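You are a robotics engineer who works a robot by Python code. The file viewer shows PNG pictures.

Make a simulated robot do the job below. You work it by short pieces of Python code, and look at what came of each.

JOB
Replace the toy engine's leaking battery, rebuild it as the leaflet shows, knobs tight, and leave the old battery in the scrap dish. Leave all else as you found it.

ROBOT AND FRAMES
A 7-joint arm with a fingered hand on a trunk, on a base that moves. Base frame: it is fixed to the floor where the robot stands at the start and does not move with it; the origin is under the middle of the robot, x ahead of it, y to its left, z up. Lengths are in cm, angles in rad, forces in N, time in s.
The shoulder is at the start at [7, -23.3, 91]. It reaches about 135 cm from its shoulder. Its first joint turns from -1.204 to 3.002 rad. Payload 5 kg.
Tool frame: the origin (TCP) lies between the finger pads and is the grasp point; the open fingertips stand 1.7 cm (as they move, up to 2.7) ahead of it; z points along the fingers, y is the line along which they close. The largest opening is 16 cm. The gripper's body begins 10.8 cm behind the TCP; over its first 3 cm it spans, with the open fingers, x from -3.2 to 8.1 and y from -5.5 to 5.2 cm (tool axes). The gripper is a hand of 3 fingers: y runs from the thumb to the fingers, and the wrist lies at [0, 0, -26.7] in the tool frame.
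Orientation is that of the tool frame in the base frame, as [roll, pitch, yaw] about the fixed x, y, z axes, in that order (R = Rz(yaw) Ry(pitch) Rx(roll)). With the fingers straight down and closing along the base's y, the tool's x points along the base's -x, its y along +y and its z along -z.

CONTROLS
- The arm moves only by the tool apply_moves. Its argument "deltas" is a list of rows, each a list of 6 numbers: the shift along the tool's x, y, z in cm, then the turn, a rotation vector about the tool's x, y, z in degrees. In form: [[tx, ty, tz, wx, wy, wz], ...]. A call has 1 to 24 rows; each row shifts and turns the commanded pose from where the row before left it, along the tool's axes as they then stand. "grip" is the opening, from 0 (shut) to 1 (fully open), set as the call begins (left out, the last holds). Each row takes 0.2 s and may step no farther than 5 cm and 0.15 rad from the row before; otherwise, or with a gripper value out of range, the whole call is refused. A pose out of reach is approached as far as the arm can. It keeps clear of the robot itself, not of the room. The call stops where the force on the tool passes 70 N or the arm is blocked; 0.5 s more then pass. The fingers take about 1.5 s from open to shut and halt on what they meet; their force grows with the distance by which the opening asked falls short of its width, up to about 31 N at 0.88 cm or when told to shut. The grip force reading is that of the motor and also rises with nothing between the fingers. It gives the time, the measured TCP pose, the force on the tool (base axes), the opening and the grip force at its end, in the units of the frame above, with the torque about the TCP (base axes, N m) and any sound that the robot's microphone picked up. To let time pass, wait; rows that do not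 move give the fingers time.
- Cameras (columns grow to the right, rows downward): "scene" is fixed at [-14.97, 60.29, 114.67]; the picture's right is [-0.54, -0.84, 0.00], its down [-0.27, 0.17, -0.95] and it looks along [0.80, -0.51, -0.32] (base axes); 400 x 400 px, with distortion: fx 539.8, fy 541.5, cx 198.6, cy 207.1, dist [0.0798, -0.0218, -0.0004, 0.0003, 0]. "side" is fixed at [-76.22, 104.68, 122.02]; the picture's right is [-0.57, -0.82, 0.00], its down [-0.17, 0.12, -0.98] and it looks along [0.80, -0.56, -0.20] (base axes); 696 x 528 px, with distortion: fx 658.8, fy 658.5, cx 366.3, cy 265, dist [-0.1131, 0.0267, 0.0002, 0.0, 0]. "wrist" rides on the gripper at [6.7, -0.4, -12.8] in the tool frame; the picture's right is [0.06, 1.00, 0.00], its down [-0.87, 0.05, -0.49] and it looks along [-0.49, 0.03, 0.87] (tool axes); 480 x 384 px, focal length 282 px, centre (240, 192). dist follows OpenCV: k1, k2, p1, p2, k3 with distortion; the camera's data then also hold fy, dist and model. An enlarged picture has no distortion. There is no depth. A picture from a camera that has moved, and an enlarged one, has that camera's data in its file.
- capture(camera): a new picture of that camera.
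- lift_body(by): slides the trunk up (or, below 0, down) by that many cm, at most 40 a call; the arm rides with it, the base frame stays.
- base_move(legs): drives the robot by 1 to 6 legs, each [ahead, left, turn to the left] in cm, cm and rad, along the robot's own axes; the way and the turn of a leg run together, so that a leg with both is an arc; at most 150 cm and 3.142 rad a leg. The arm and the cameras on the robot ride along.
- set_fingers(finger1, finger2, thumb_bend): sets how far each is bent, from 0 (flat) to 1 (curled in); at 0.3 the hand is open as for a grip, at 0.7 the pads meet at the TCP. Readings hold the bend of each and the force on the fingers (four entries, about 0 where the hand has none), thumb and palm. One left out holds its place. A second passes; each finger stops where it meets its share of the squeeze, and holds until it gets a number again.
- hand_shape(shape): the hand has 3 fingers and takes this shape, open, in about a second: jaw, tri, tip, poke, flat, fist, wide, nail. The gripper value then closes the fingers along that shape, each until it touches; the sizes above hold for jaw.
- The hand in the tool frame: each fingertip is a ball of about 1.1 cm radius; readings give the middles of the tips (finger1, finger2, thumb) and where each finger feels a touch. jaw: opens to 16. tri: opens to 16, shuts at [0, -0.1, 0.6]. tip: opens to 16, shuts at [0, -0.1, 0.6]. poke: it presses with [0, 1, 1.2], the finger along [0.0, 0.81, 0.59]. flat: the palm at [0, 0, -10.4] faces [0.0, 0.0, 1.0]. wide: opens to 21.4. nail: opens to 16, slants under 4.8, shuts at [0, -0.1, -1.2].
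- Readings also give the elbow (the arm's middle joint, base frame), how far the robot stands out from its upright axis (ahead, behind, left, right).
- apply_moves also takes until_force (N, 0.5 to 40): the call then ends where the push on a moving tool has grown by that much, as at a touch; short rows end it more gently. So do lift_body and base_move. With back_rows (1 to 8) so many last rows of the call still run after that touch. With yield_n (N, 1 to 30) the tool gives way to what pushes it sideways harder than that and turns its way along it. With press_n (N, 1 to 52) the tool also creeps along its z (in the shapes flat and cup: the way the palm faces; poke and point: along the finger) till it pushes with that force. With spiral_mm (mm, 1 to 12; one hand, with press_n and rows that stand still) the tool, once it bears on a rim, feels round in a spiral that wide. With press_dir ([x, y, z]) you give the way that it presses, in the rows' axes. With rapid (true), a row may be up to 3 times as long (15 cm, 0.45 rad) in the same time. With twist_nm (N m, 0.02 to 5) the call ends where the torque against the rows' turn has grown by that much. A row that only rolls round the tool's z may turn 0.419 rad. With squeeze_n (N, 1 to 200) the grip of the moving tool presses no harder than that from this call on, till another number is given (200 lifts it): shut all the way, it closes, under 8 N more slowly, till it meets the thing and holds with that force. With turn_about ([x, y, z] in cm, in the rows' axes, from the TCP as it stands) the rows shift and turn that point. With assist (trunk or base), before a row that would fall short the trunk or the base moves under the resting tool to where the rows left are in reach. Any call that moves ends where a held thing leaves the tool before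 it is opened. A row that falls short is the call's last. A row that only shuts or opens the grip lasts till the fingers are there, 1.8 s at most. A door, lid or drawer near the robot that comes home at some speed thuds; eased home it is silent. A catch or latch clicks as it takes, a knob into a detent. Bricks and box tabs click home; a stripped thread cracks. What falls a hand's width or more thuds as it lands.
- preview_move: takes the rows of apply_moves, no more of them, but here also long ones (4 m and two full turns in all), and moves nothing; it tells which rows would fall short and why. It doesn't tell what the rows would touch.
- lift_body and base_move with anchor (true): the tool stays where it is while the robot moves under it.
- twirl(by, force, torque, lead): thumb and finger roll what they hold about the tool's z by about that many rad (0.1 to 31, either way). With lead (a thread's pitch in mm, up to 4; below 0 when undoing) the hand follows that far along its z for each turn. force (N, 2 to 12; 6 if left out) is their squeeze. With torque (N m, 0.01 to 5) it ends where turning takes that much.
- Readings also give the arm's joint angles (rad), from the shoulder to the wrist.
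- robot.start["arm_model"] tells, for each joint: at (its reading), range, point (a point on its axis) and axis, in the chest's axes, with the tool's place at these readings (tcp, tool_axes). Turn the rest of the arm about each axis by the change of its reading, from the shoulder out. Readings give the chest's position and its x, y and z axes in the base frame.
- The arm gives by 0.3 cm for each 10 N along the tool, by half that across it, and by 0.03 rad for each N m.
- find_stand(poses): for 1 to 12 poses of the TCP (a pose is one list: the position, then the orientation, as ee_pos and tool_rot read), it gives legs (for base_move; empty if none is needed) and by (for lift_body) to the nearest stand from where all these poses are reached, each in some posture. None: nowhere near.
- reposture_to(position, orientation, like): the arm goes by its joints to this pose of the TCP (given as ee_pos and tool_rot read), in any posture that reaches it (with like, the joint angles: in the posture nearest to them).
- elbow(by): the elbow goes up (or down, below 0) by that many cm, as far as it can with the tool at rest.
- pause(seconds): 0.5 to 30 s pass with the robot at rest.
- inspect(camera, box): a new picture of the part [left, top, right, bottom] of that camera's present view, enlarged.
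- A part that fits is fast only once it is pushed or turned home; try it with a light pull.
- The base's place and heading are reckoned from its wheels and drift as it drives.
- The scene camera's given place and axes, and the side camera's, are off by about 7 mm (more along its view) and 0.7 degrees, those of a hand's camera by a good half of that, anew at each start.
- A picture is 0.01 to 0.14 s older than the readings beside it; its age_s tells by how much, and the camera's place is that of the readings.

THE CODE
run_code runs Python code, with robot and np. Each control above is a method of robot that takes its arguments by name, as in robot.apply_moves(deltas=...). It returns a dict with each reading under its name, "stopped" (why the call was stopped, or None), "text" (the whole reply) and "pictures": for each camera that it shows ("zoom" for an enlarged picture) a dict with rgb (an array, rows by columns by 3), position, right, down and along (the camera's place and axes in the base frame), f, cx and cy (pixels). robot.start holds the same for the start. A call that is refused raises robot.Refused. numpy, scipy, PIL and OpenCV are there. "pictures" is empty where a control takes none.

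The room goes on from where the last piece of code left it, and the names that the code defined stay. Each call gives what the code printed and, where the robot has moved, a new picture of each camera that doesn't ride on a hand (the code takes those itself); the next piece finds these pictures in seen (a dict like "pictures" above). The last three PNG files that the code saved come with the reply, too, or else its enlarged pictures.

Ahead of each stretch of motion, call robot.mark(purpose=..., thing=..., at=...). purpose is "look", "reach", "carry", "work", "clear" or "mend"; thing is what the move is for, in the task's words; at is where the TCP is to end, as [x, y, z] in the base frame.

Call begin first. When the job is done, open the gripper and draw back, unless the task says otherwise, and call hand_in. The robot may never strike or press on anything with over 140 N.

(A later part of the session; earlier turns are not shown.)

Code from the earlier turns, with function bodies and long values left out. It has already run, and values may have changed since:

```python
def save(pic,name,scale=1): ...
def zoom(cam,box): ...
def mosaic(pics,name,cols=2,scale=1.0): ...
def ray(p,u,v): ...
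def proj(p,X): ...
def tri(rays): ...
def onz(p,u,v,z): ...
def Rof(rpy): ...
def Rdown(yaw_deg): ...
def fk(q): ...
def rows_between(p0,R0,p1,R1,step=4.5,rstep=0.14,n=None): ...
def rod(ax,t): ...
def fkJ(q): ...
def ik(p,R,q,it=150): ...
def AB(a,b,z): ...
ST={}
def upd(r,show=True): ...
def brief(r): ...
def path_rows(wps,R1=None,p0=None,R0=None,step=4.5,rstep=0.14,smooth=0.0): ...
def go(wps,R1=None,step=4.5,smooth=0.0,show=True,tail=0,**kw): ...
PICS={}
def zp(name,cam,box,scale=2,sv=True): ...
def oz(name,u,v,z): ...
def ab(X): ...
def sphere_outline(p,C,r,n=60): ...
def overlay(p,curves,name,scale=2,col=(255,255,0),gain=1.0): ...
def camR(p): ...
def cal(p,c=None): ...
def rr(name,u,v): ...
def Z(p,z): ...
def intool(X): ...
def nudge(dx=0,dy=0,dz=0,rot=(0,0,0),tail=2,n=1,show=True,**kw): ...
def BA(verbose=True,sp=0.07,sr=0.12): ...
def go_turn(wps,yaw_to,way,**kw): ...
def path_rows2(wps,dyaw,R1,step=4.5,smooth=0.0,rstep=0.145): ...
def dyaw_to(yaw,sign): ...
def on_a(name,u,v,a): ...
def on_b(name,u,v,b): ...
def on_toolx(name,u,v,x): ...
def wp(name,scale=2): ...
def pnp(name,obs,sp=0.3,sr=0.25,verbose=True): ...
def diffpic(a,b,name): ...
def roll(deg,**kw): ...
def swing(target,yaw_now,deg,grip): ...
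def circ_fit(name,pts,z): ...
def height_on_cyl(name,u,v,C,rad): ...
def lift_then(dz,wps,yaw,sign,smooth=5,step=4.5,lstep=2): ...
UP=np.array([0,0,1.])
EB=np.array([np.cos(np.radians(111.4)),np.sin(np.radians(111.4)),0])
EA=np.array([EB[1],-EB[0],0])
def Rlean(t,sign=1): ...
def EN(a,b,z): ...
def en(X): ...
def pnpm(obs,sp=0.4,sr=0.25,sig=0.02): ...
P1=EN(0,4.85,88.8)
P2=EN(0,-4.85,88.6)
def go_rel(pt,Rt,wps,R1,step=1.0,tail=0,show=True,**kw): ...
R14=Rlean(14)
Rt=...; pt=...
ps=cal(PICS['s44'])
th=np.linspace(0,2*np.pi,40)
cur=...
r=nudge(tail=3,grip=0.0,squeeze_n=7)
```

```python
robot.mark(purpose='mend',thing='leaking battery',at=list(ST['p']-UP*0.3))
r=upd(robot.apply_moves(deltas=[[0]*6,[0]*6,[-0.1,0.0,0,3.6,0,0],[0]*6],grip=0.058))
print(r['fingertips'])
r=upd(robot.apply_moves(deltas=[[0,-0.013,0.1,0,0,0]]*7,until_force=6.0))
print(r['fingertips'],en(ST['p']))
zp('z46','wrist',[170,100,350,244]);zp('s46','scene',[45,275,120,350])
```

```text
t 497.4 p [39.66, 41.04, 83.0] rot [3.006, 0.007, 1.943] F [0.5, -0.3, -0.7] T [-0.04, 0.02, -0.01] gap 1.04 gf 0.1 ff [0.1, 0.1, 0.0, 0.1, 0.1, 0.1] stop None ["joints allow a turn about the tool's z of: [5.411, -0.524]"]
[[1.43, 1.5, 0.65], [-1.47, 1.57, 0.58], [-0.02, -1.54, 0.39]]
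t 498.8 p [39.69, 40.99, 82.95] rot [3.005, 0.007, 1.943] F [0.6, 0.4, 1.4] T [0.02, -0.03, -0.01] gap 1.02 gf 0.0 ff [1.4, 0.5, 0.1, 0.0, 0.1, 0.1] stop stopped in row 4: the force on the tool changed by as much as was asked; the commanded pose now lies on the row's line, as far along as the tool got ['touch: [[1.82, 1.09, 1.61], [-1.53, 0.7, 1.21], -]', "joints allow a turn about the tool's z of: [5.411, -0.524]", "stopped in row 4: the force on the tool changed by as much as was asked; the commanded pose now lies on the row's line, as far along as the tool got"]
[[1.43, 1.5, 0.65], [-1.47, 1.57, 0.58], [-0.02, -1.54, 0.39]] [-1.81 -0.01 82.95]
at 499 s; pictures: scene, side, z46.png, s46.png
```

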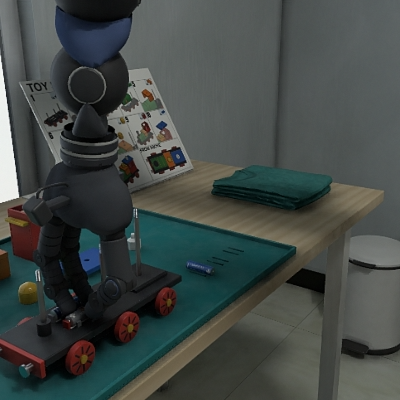

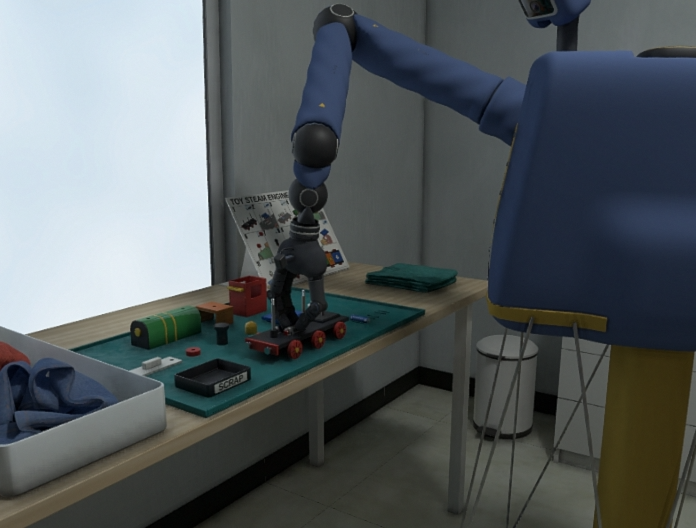

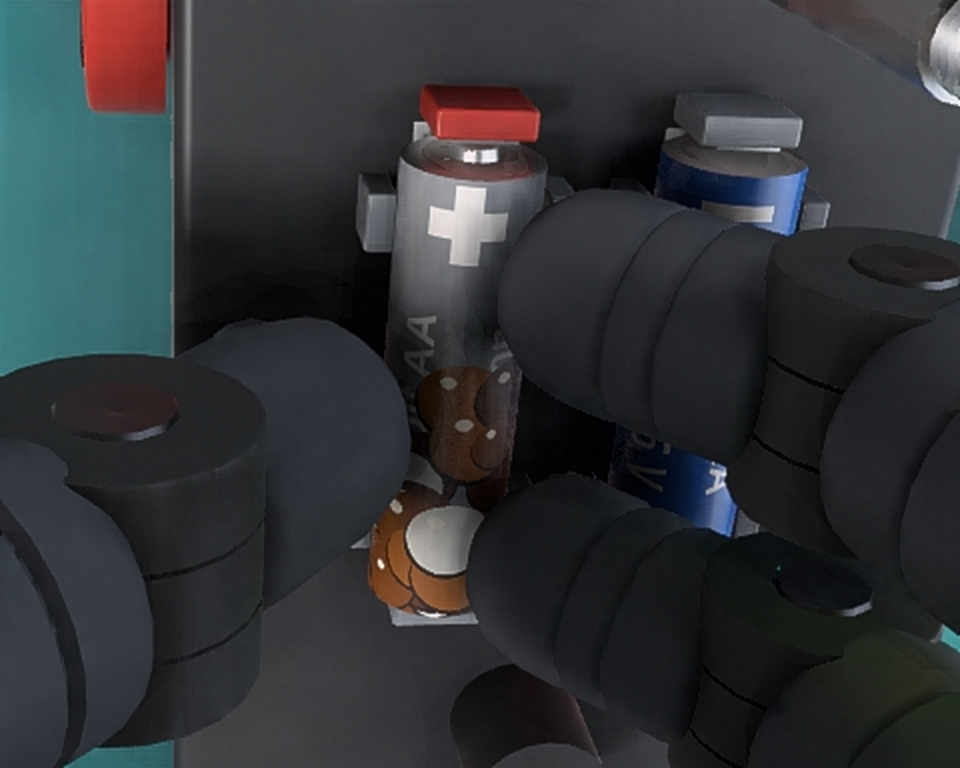

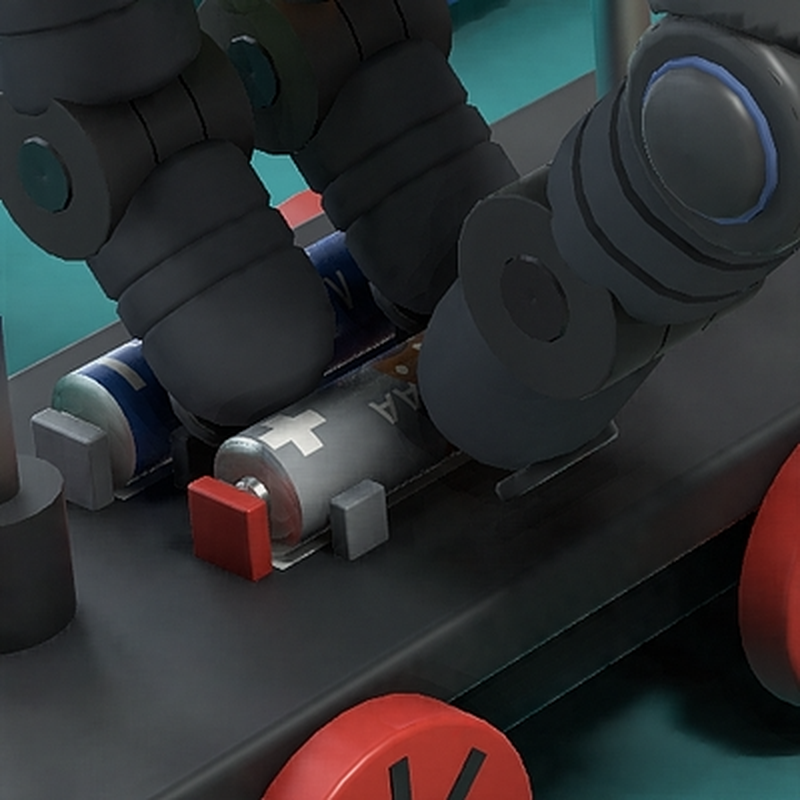

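```python
r=upd(robot.apply_moves(deltas=[[0,0,0.015,-1.2,0,0]]*6,turn_about=[0,1.55,0.6],until_force=5.0))
print(r['fingertips'])
r=nudge(tail=4,grip=0.0,squeeze_n=4)
print(r['fingertips'],en(ST['p']))
def contact_angles(r):
    import re
    l=[x for x in r['text'].split('\n') if x.startswith('touch')]
    if not l:return None
    T=eval(l[0][7:].replace('-,','None,').replace('-]','None]'))
    out=[]
    for t,c in zip(T,r['fingertips']):
        out.append(None if t is None else round(float(np.degrees(np.arctan2(t[2]-c[2],abs(t[1]-c[1])))),1))
    return out
print(contact_angles(r))
zp('z47','wrist',[170,100,350,244]);zp('s47','scene',[45,275,120,350])
```

```text
t 500.4 p [39.67, 40.96, 82.65] rot [2.88, 0.006, 1.942] F [0.1, -0.7, 0.6] T [-0.02, -0.04, -0.04] gap 1.03 gf 0.1 ff [0.4, 1.0, 0.1, 0.0, 0.2, 0.1] stop None ['touch: [[1.45, 0.59, 1.08], [-1.53, 0.54, 1.09], -]', "joints allow a turn about the tool's z of: [5.411, -0.698]"]
[[1.43, 1.5, 0.65], [-1.53, 1.38, 0.61], [-0.02, -1.54, 0.39]]
t 501.9 p [39.65, 40.95, 82.63] rot [2.882, 0.005, 1.945] F [0.1, 0.0, 2.1] T [-0.01, -0.02, 0.01] gap 0.66 gf 3.8 ff [1.2, 2.1, 0.0, 0.0, 2.2, 0.0] stop None ['mean force: [0.12, 0.13, 1.66]', 'touch: [[1.51, 0.67, 1.08], [-1.51, 0.63, 1.07], [0.07, -0.32, 0.96]]', "joints allow a turn about the tool's z of: [5.411, -0.698]"]
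[[1.43, 1.5, 0.65], [-1.53, 1.38, 0.61], [-0.02, -1.17, 0.45]] [-1.86 -0.03 82.63]
[27.4, 31.5, 31.0]
at 502 s; pictures: scene, side, z47.png, s47.png
```

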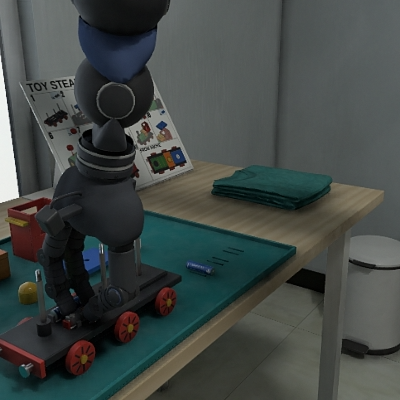

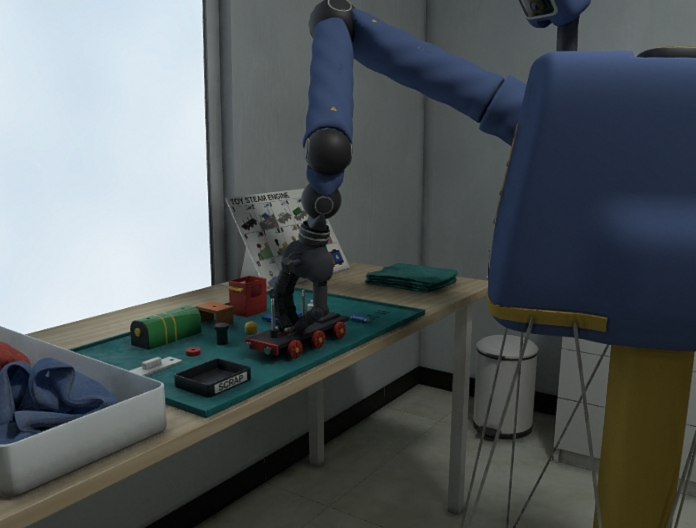

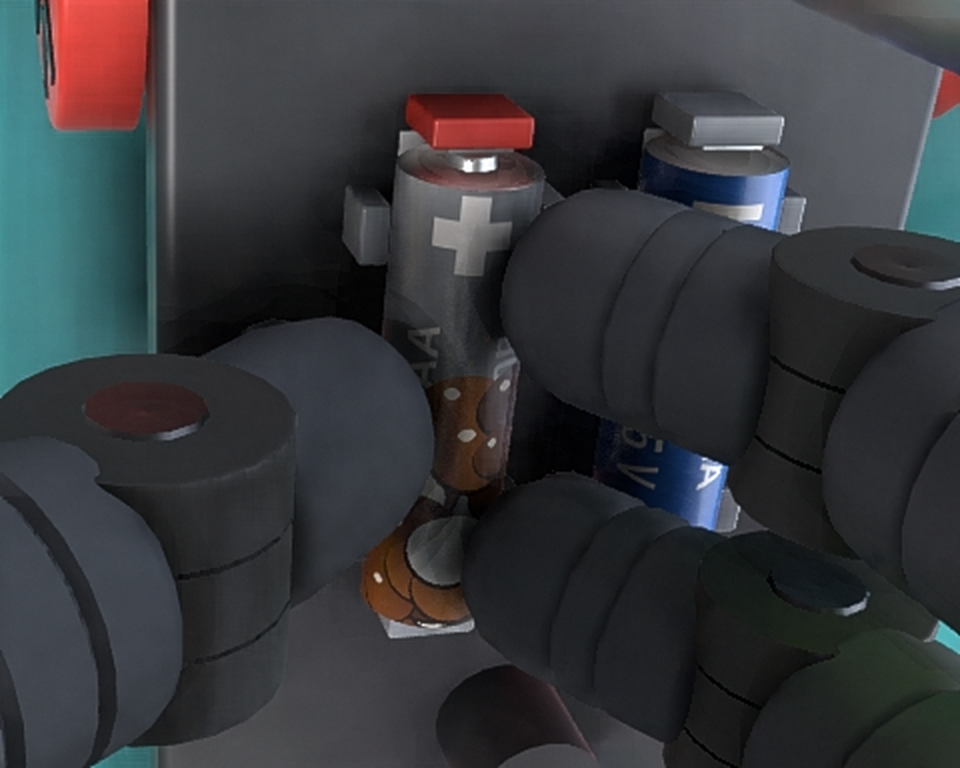

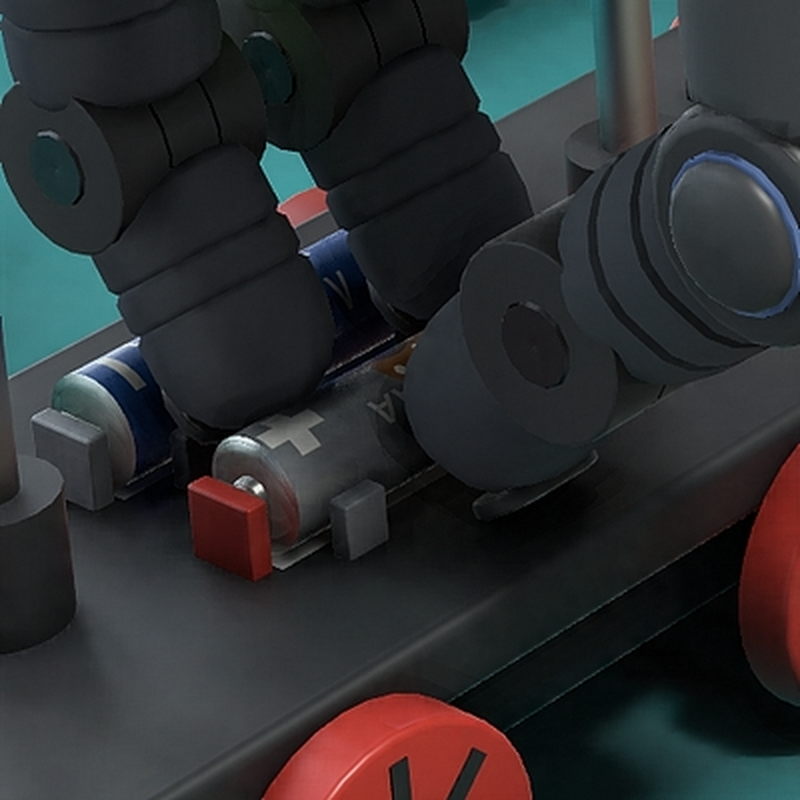

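```python
robot.mark(purpose='carry',thing='leaking battery',at=list(AB(53,46,79.8)))
r=go([ST['p']+UP*0.7],ST['R'],step=0.2,tail=2)
print(r['fingertips'],contact_angles(r))
zp('z48','wrist',[170,100,350,244]);zp('s48','scene',[45,275,120,350])
```

```text
t 503.3 p [39.53, 40.94, 83.2] rot [2.882, 0.005, 1.945] F [0.3, 0.6, 2.4] T [0.01, -0.04, -0.02] gap 0.01 gf 2.9 ff [0.3, 1.4, 0.1, 0.0, 1.1, 0.0] stop stopped in row 5: the held thing left the tool; the commanded pose is now the measured one ['touch: [[1.51, 0.37, 1.53], [-1.48, 0.33, 1.42], [0.06, -0.25, 1.34]]', "joints allow a turn about the tool's z of: [5.411, -0.698]", 'stopped in row 5: the held thing left the tool; the commanded pose is now the measured one']
[[1.49, 0.98, 0.75], [-1.53, 0.9, 0.7], [-0.01, -0.9, 0.49]] [52.0, 51.6, 52.6]
at 503 s; pictures: scene, side, z48.png, s48.png
```

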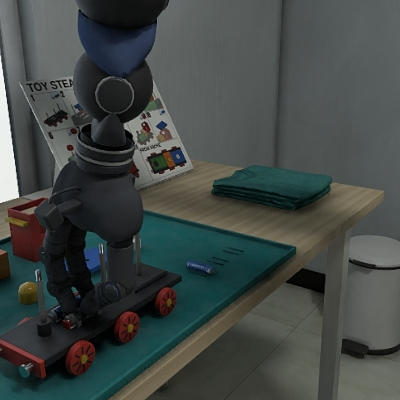

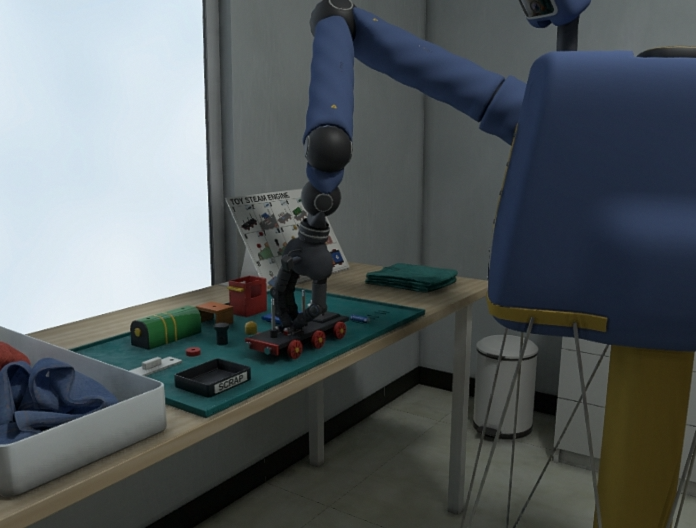

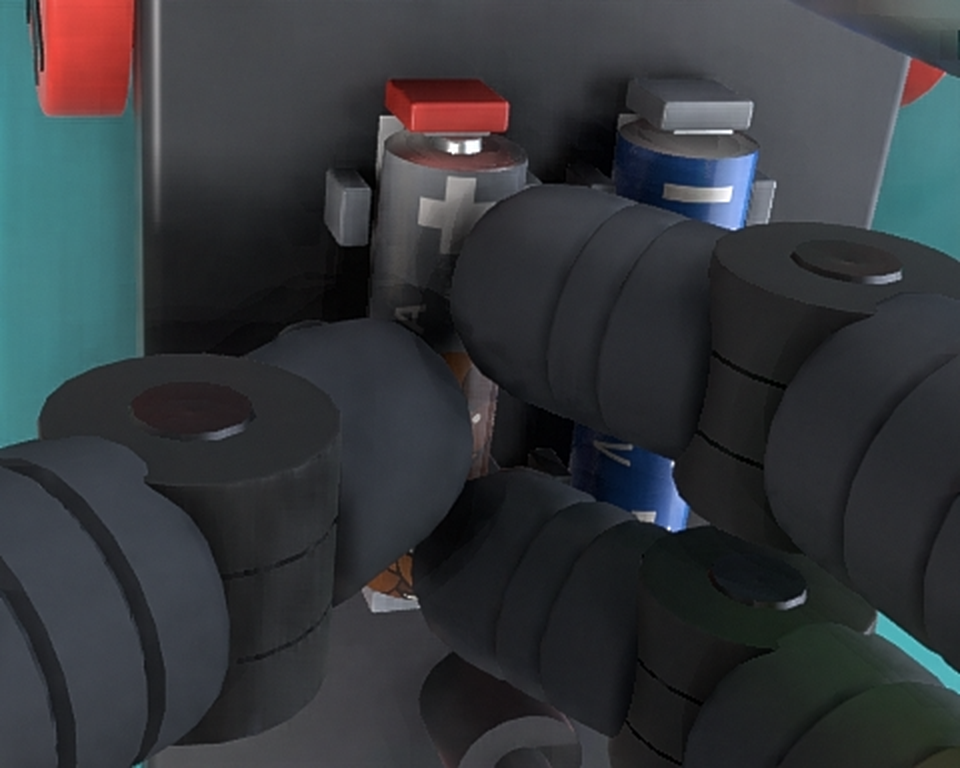

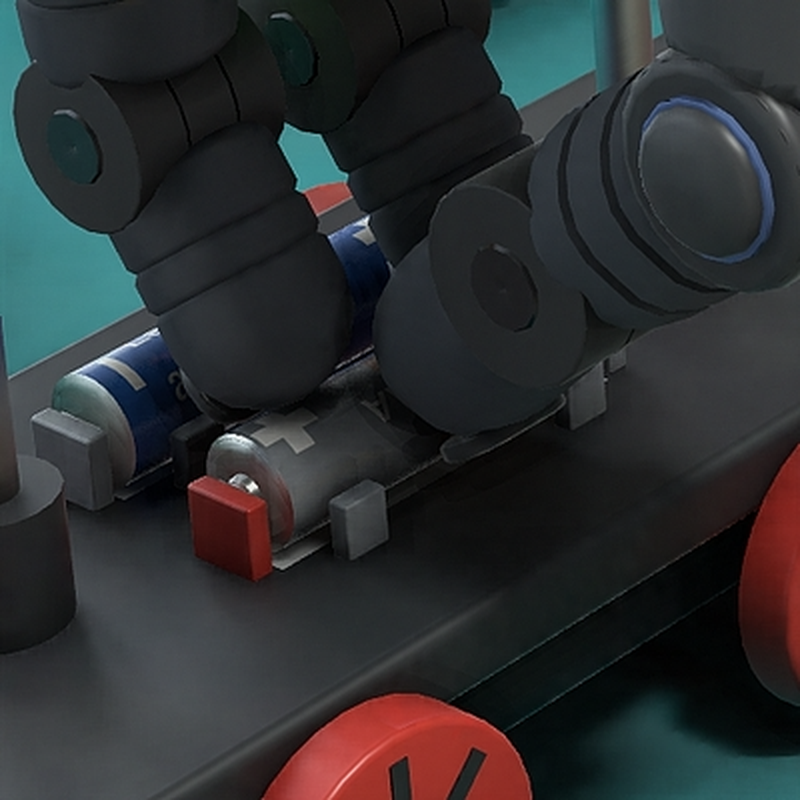

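```python
robot.mark(purpose='mend',thing='leaking battery',at=list(EN(-1.6,0,84.5)))
r=go([ST['p']+UP*2.6+EA*0.3],Rlean(14),step=1.0,grip=0.08,squeeze_n=5)
upd(robot.hand_shape(shape='nail'),False)
r=go([ST['p']-UP*1.6+EA*0.2],Rlean(14),step=0.25,grip=0.085,tail=4)
print(r['fingertips'],en(ST['p']))
wp('w49',0);zp('z49','wrist',[170,90,350,234]);zp('s49','scene',[45,260,125,340]);zp('d49','side',[262,285,322,335],scale=1.5)
```

```text
t 504.4 p [39.81, 40.97, 85.91] rot [2.894, 0.004, 1.944] F [-0.6, 0.8, -0.5] T [0.01, -0.02, -0.04] gap 1.26 gf 0.0 ff [0.0, 0.0, 0.1, 0.0, 0.1, 0.0] stop None ["joints allow a turn about the tool's z of: [5.411, -0.698]"]
t 508.1 p [40.12, 41.24, 84.21] rot [2.902, -0.003, 1.943] F [-0.3, -0.5, -0.6] T [-0.04, 0.0, 0.02] gap 1.72 gf 1.9 ff [0.0, 0.0, 0.0, 0.1, 0.0, 0.0] stop None ['mean force: [-0.36, -0.17, -0.1]', "joints allow a turn about the tool's z of: [5.411, -0.698]"]
[[1.53, 1.71, -1.13], [-1.5, 1.66, -1.19], [0.08, -2.22, -1.29]] [-1.32  0.07 84.21]
at 508 s; pictures: scene, side, z49.png, s49.png, d49.png
```

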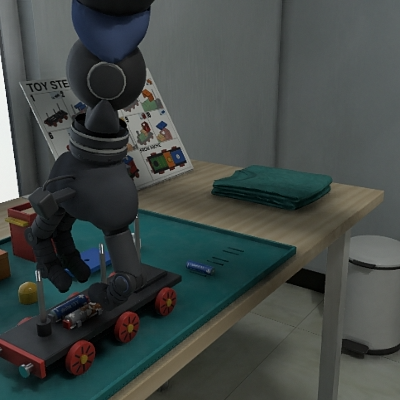

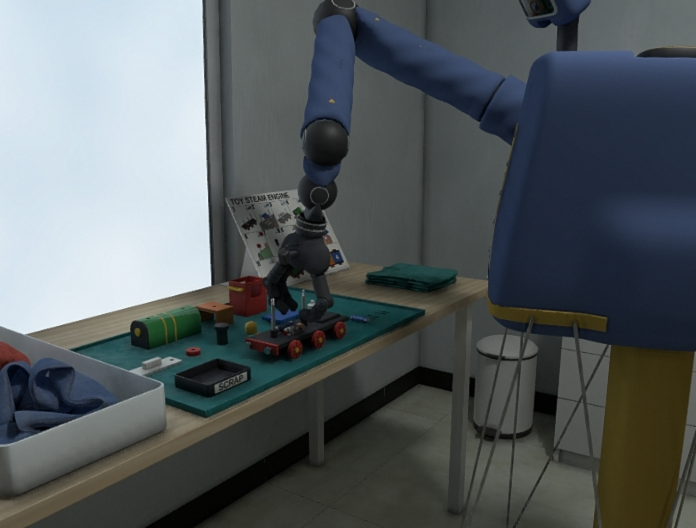

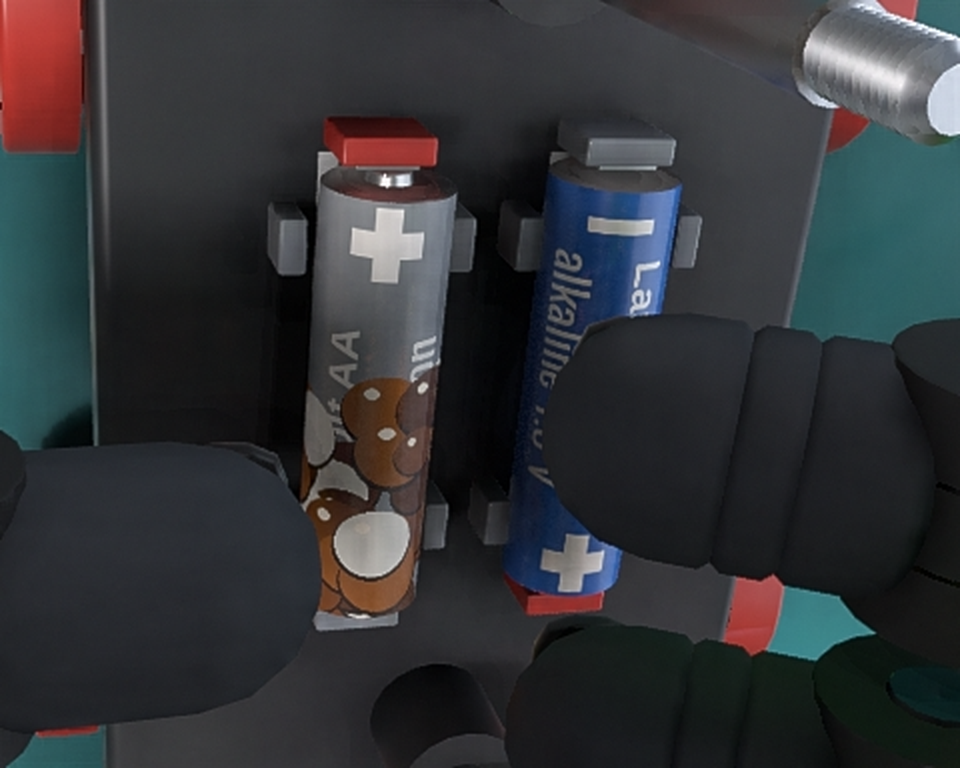

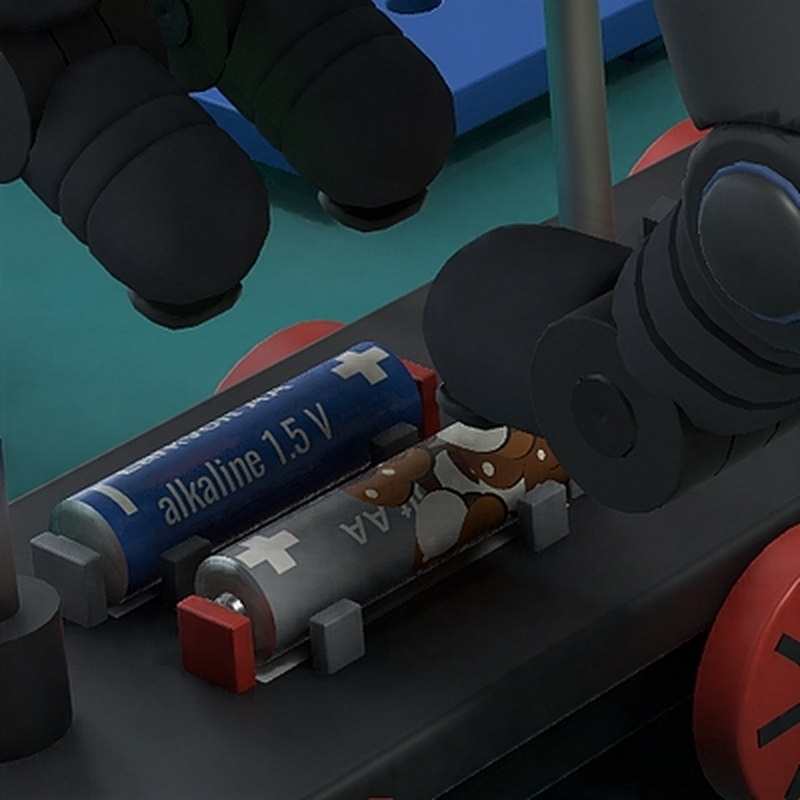

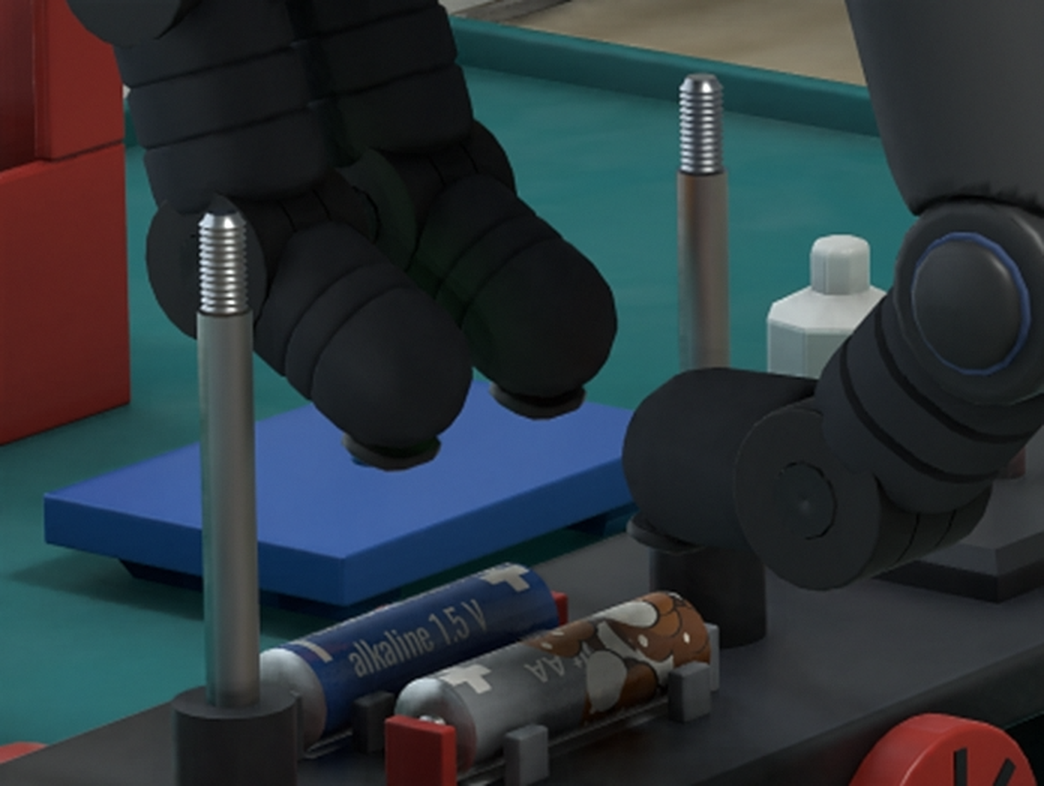

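```python
for nm,pts in {'s49':[('f1 ball',178,213,1.5),('f1 nail front',208,314,1.5),('f1 nail side',130,295,2.2),('f1 nail side2',241,288,0.8),('f2 ball',368,122,-1.5),('f2 nail front',395,218,-1.5),('th ball',520,322,0),('th nail',440,398,0.1),('th hub',604,413,1.4)],
 'd49':[('f1 ball',392,362,1.5),('f1 nail front',415,459,1.5),('th ball',708,453,0),('th nail front',630,524,0),('th hub',803,500,1.4)]}.items():
    for k,u,v,x in pts:print(nm,k,on_toolx(nm,u,v,x))
save(PICS['w49'],'w49.png',2)
```

```text
s49 f1 ball [ 1.5   1.69 -1.4 ]
s49 f1 nail front [ 1.5   1.04 -0.31]
s49 f1 nail side [ 2.2   1.63 -0.58]
s49 f1 nail side2 [ 0.8   1.24 -0.24]
s49 f2 ball [-1.5   1.68 -1.4 ]
s49 f2 nail front [-1.5   1.06 -0.31]
s49 th ball [ 0.   -2.45 -1.52]
s49 th nail [ 0.1  -1.46  0.13]
s49 th hub [ 1.4  -5.06 -2.47]
d49 f1 ball [ 1.5   1.67 -1.45]
d49 f1 nail front [ 1.5   1.01 -0.31]
d49 th ball [ 0.   -2.51 -1.54]
d49 th nail front [ 0.   -1.51 -0.07]
d49 th hub [ 1.4  -5.07 -2.3 ]
at 508 s; pictures: w49.png
```

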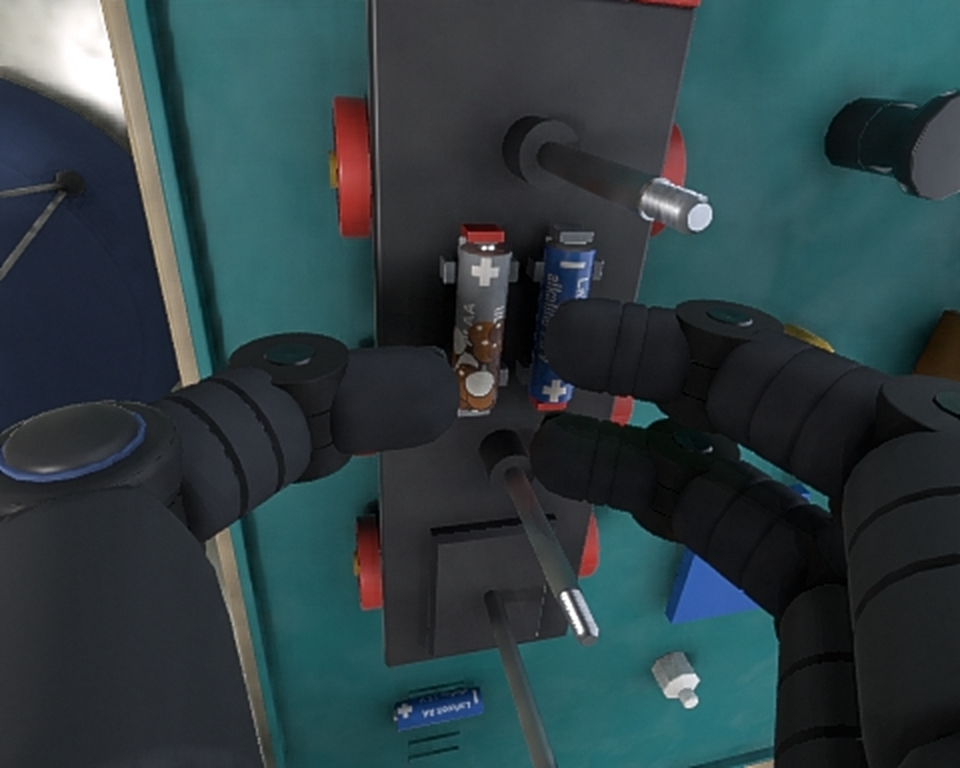

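```python
St=[EN(-1.3,2.78,81.65),EN(1.3,2.78,81.65),EN(-1.3,-2.78,81.65)]
pa,Ra=pnpm([('z47',477,132,St[0]),('z47',738,129,St[1]),('z47',428,629,St[2])],sr=0.15,sp=1.0)
pb,Rb=pnpm([('z49',388,153,St[0]),('z49',631,152,St[1]),('z49',356,621,St[2])],sr=0.15,sp=1.0)
ball_a=pa+Ra@np.array([0,1.44,0.63]);print('finger ball at contact',en(ball_a))
print('now',en(pb+Rb@np.array([0,1.65,-1.17])),en(pb+Rb@np.array([0,-1.9,-1.27])))
g=ball_a+EA*0.05-R14@np.array([0,1.65,-1.17]);g=g-EB*(en(g)[1]-0.05);print(en(g))
rows=path_rows([g+UP*1.0],R14,p0=pb,R0=Rb,step=0.7)+path_rows([g-UP*0.3],R14,p0=g+UP*1.0,R0=R14,step=0.15)
r=upd(robot.apply_moves(deltas=rows,until_force=3.0))
print(r['fingertips'],en(ST['p']))
zp('z50','wrist',[170,110,350,254]);zp('s50','scene',[45,275,120,350]);zp('d50','side',[266,296,316,338],scale=1.5)
```

```text
pnp: true [-1.78 -0.17 82.69] read [-1.86 -0.03 82.63] rot [-0.03  0.01 -0.02] resid [ 1.1 -0.4 -1.  -0.1 -0.1  0.5]
pnp: true [-1.12  0.04 84.36] read [-1.32  0.07 84.21] rot [-0.03  0.    0.  ] resid [ 0.5 -0.6 -0.7  0.2  0.2  0.4]
finger ball at contact [-0.23 -0.17 82.45]
now [ 0.2   0.04 85.89] [-3.27  0.04 85.14]
[-1.49  0.05 80.92]
t 511.0 p [39.78, 40.86, 81.01] rot [2.899, 0.006, 1.944] F [2.1, 1.6, 0.8] T [-0.02, -0.02, 0.0] gap 1.43 gf 0.0 ff [1.4, 1.2, 0.0, 0.1, 0.0, 0.0] stop stopped in row 11: the force on the tool changed by as much as was asked; the commanded pose now lies on the row's line, as far along as the tool got ['touch: [[1.58, 0.98, -0.58], [-1.42, 1.03, -0.49], -]', "joints allow a turn about the tool's z of: [5.411, -0.698]", "stopped in row 11: the force on the tool changed by as much as was asked; the commanded pose now lies on the row's line, as far along as the tool got"]
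[[1.46, 1.74, -1.08], [-1.54, 1.8, -1.03], [0.01, -1.87, -1.36]] [-1.77 -0.16 81.01]
at 511 s; pictures: scene, side, z50.png, s50.png, d50.png
```

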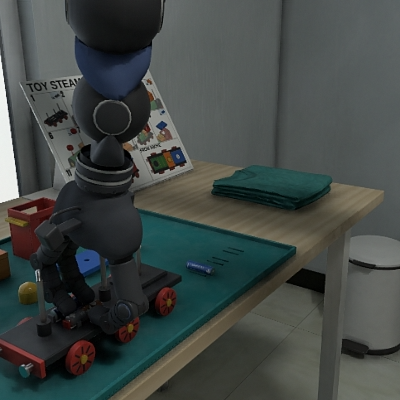

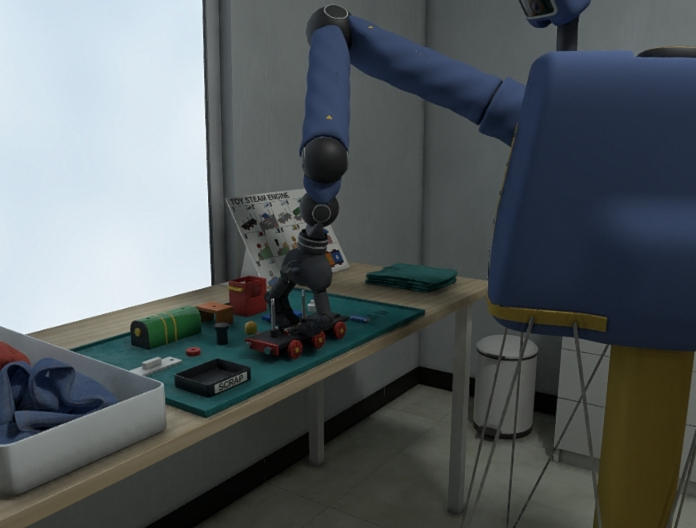

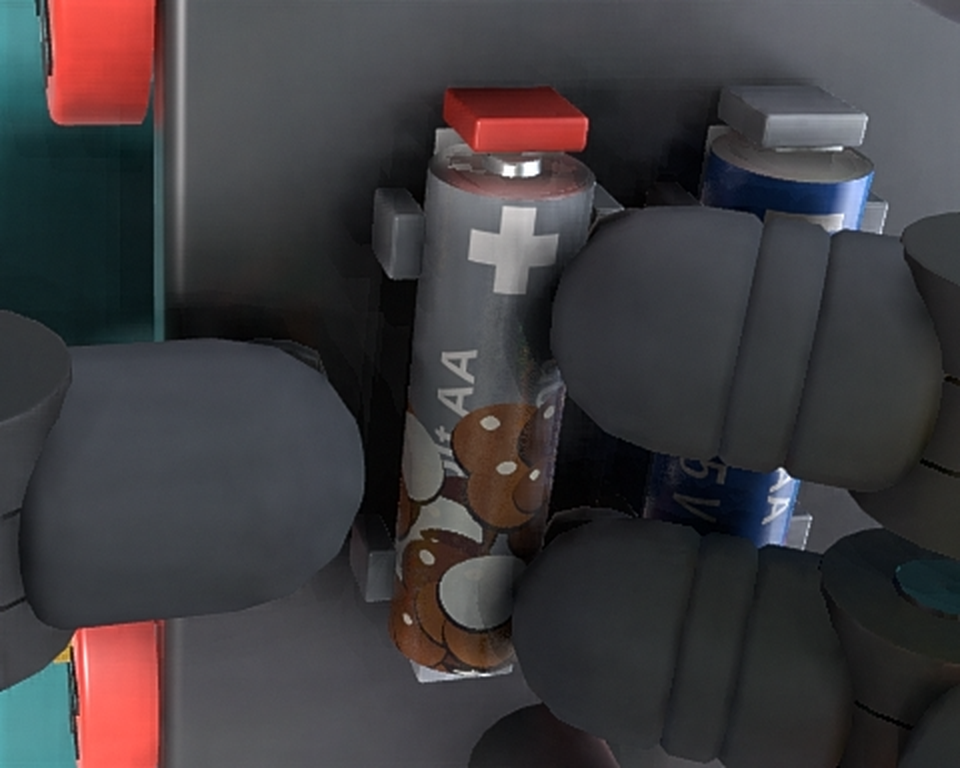

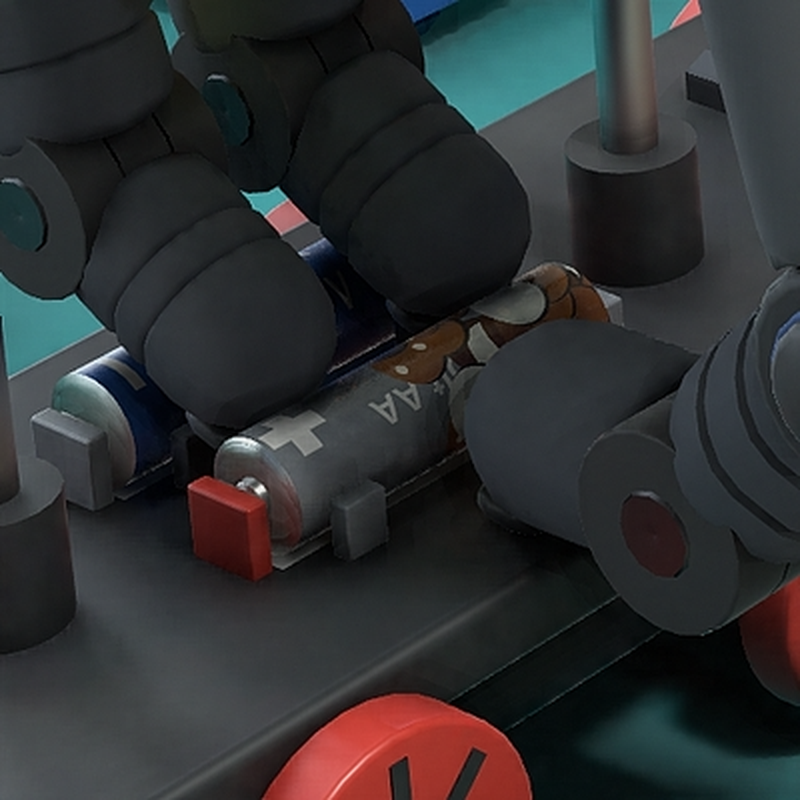

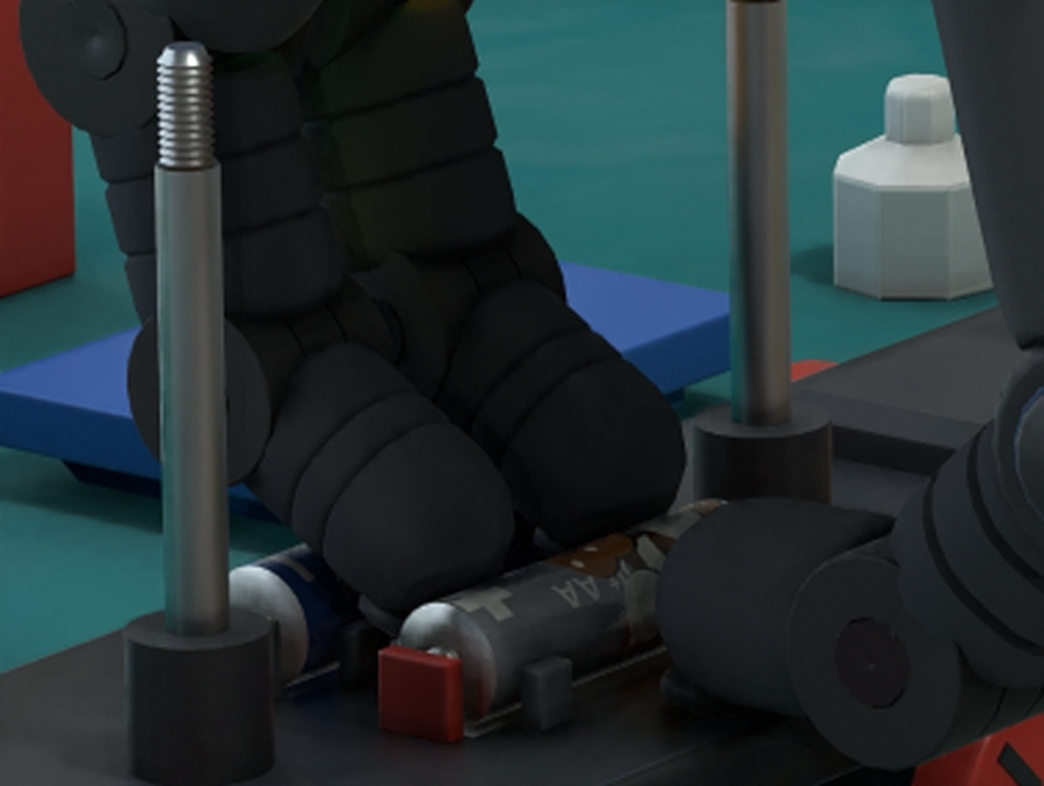

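```python
r=upd(robot.apply_moves(deltas=[[0,0.02,0.03,-0.8,0,0]]*6,turn_about=[0,1.7,-1.05],until_force=4.0))
print(r['fingertips'],contact_angles(r))
r=nudge(tail=5,grip=0.0,squeeze_n=5)
print(r['fingertips'],en(ST['p']),contact_angles(r))
zp('z51','wrist',[170,110,350,254]);zp('s51','scene',[45,275,120,350]);zp('d51','side',[266,296,316,338],scale=1.5)
```

```text
t 512.8 p [39.92, 41.08, 80.99] rot [2.83, 0.0, 1.944] F [0.3, 0.9, 2.9] T [-0.04, 0.03, 0.01] gap 1.41 gf 0.1 ff [0.1, 0.0, 0.0, 0.1, 2.2, 0.0] stop stopped in row 6: the force on the tool changed by as much as was asked; the commanded pose now lies on the row's line, as far along as the tool got ['touch: [-, -, [-0.01, -2.66, -0.43]]', "joints allow a turn about the tool's z of: [5.236, -0.698]", "stopped in row 6: the force on the tool changed by as much as was asked; the commanded pose now lies on the row's line, as far along as the tool got"]
[[1.51, 1.78, -1.17], [-1.57, 1.81, -1.23], [-0.01, -1.83, -1.3]] [None, None, 46.3]
t 514.8 p [39.86, 41.25, 80.98] rot [2.829, 0.0, 1.942] F [2.1, 0.8, 1.6] T [0.02, 0.04, 0.01] gap 0.82 gf 5.1 ff [2.7, 2.7, 0.0, 0.1, 2.3, 0.1] stop None ['mean force: [1.48, 0.66, 2.11]', 'touch: [[1.55, 0.86, -0.28], [-1.41, 0.92, -0.27], [-0.18, -0.51, -0.29]]', "joints allow a turn about the tool's z of: [5.236, -0.698]"]
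[[1.45, 1.69, -1.19], [-1.52, 1.74, -1.18], [-0.03, -1.27, -1.27]] [-1.55  0.17 80.98] [47.6, 48.0, 52.2]
at 515 s; pictures: scene, side, z51.png, s51.png, d51.png
```

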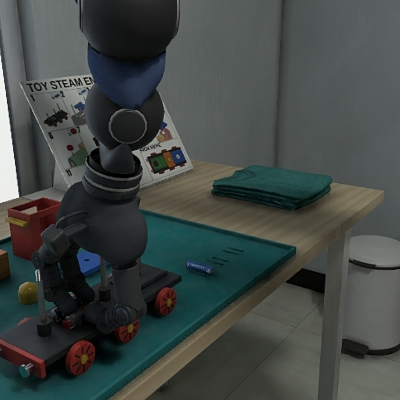

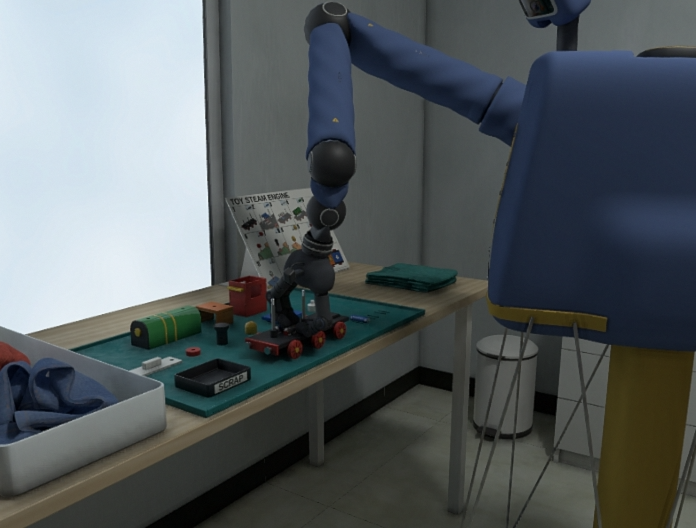

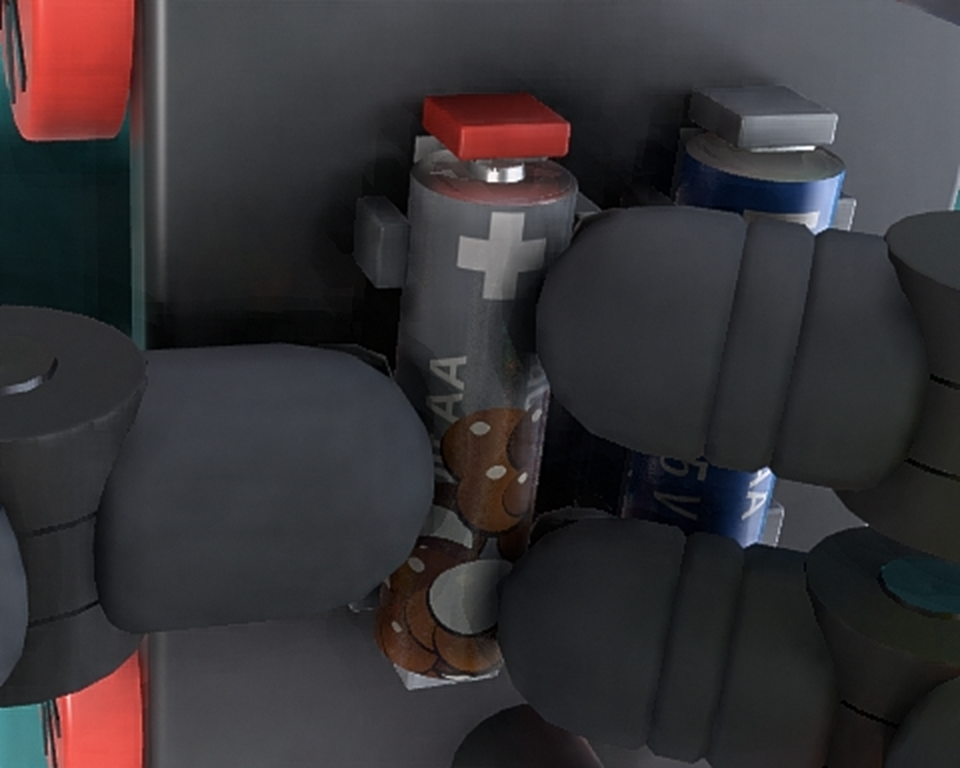

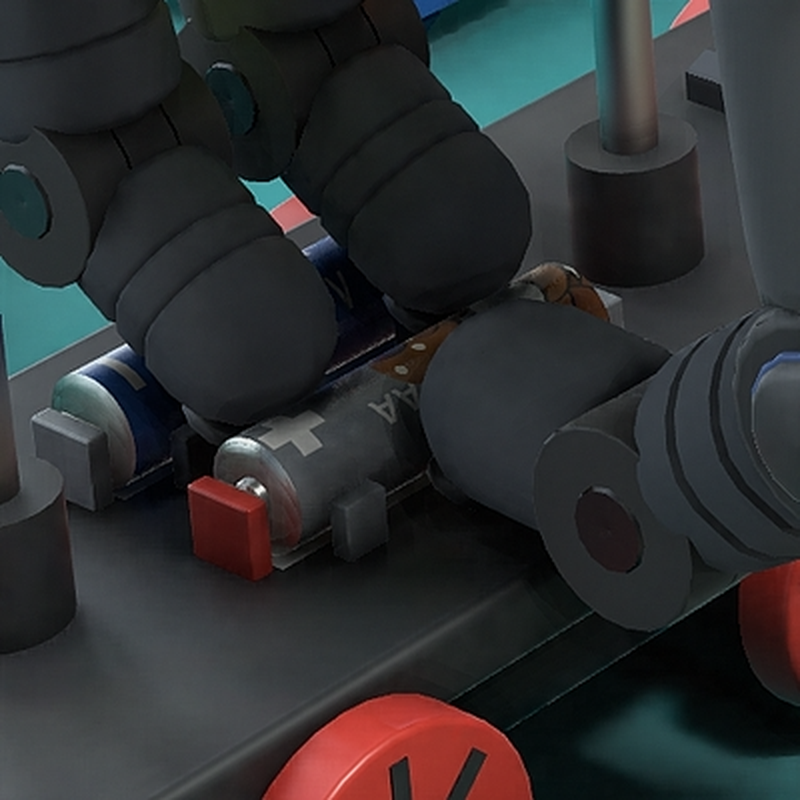

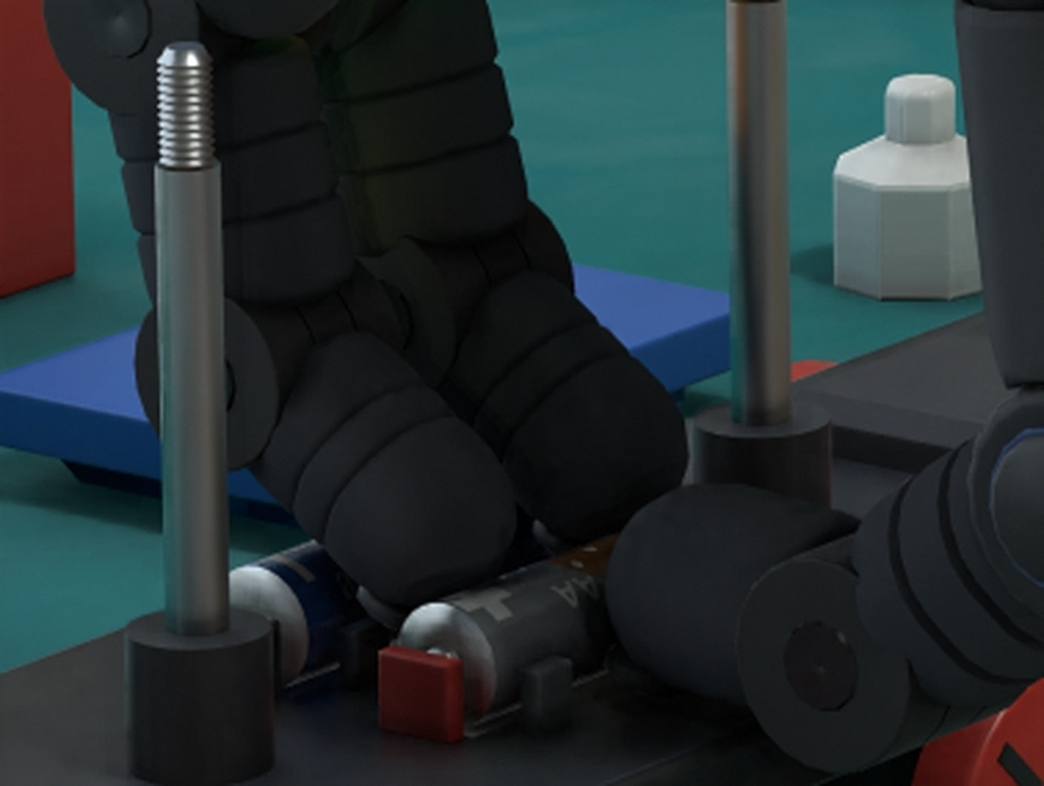

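```python
robot.mark(purpose='carry',thing='leaking battery',at=list(AB(53,46,78.2)))
r=go([ST['p']+UP*0.8+EA*0.05],ST['R'],step=0.2,tail=2)
print(r['fingertips'],contact_angles(r))
zp('z52','wrist',[170,110,350,254]);zp('s52','scene',[45,275,120,350]);zp('d52','side',[266,296,316,338],scale=1.5)
```

```text
t 516.3 p [39.88, 41.14, 81.8] rot [2.829, 0.0, 1.944] F [0.4, -0.1, -0.4] T [0.02, -0.01, -0.01] gap 0.79 gf 4.6 ff [1.7, 1.7, 0.0, 0.0, 3.6, 0.0] stop None ['mean force: [-0.32, -0.19, -0.07]', 'touch: [[1.45, 0.96, -0.23], [-1.54, 0.86, -0.2], [-0.04, -0.53, -0.17]]', "joints allow a turn about the tool's z of: [5.236, -0.698]"]
[[1.48, 1.6, -1.22], [-1.49, 1.53, -1.29], [-0.03, -1.27, -1.27]] [57.1, 58.4, 56.1]
at 516 s; pictures: scene, side, z52.png, s52.png, d52.png
```

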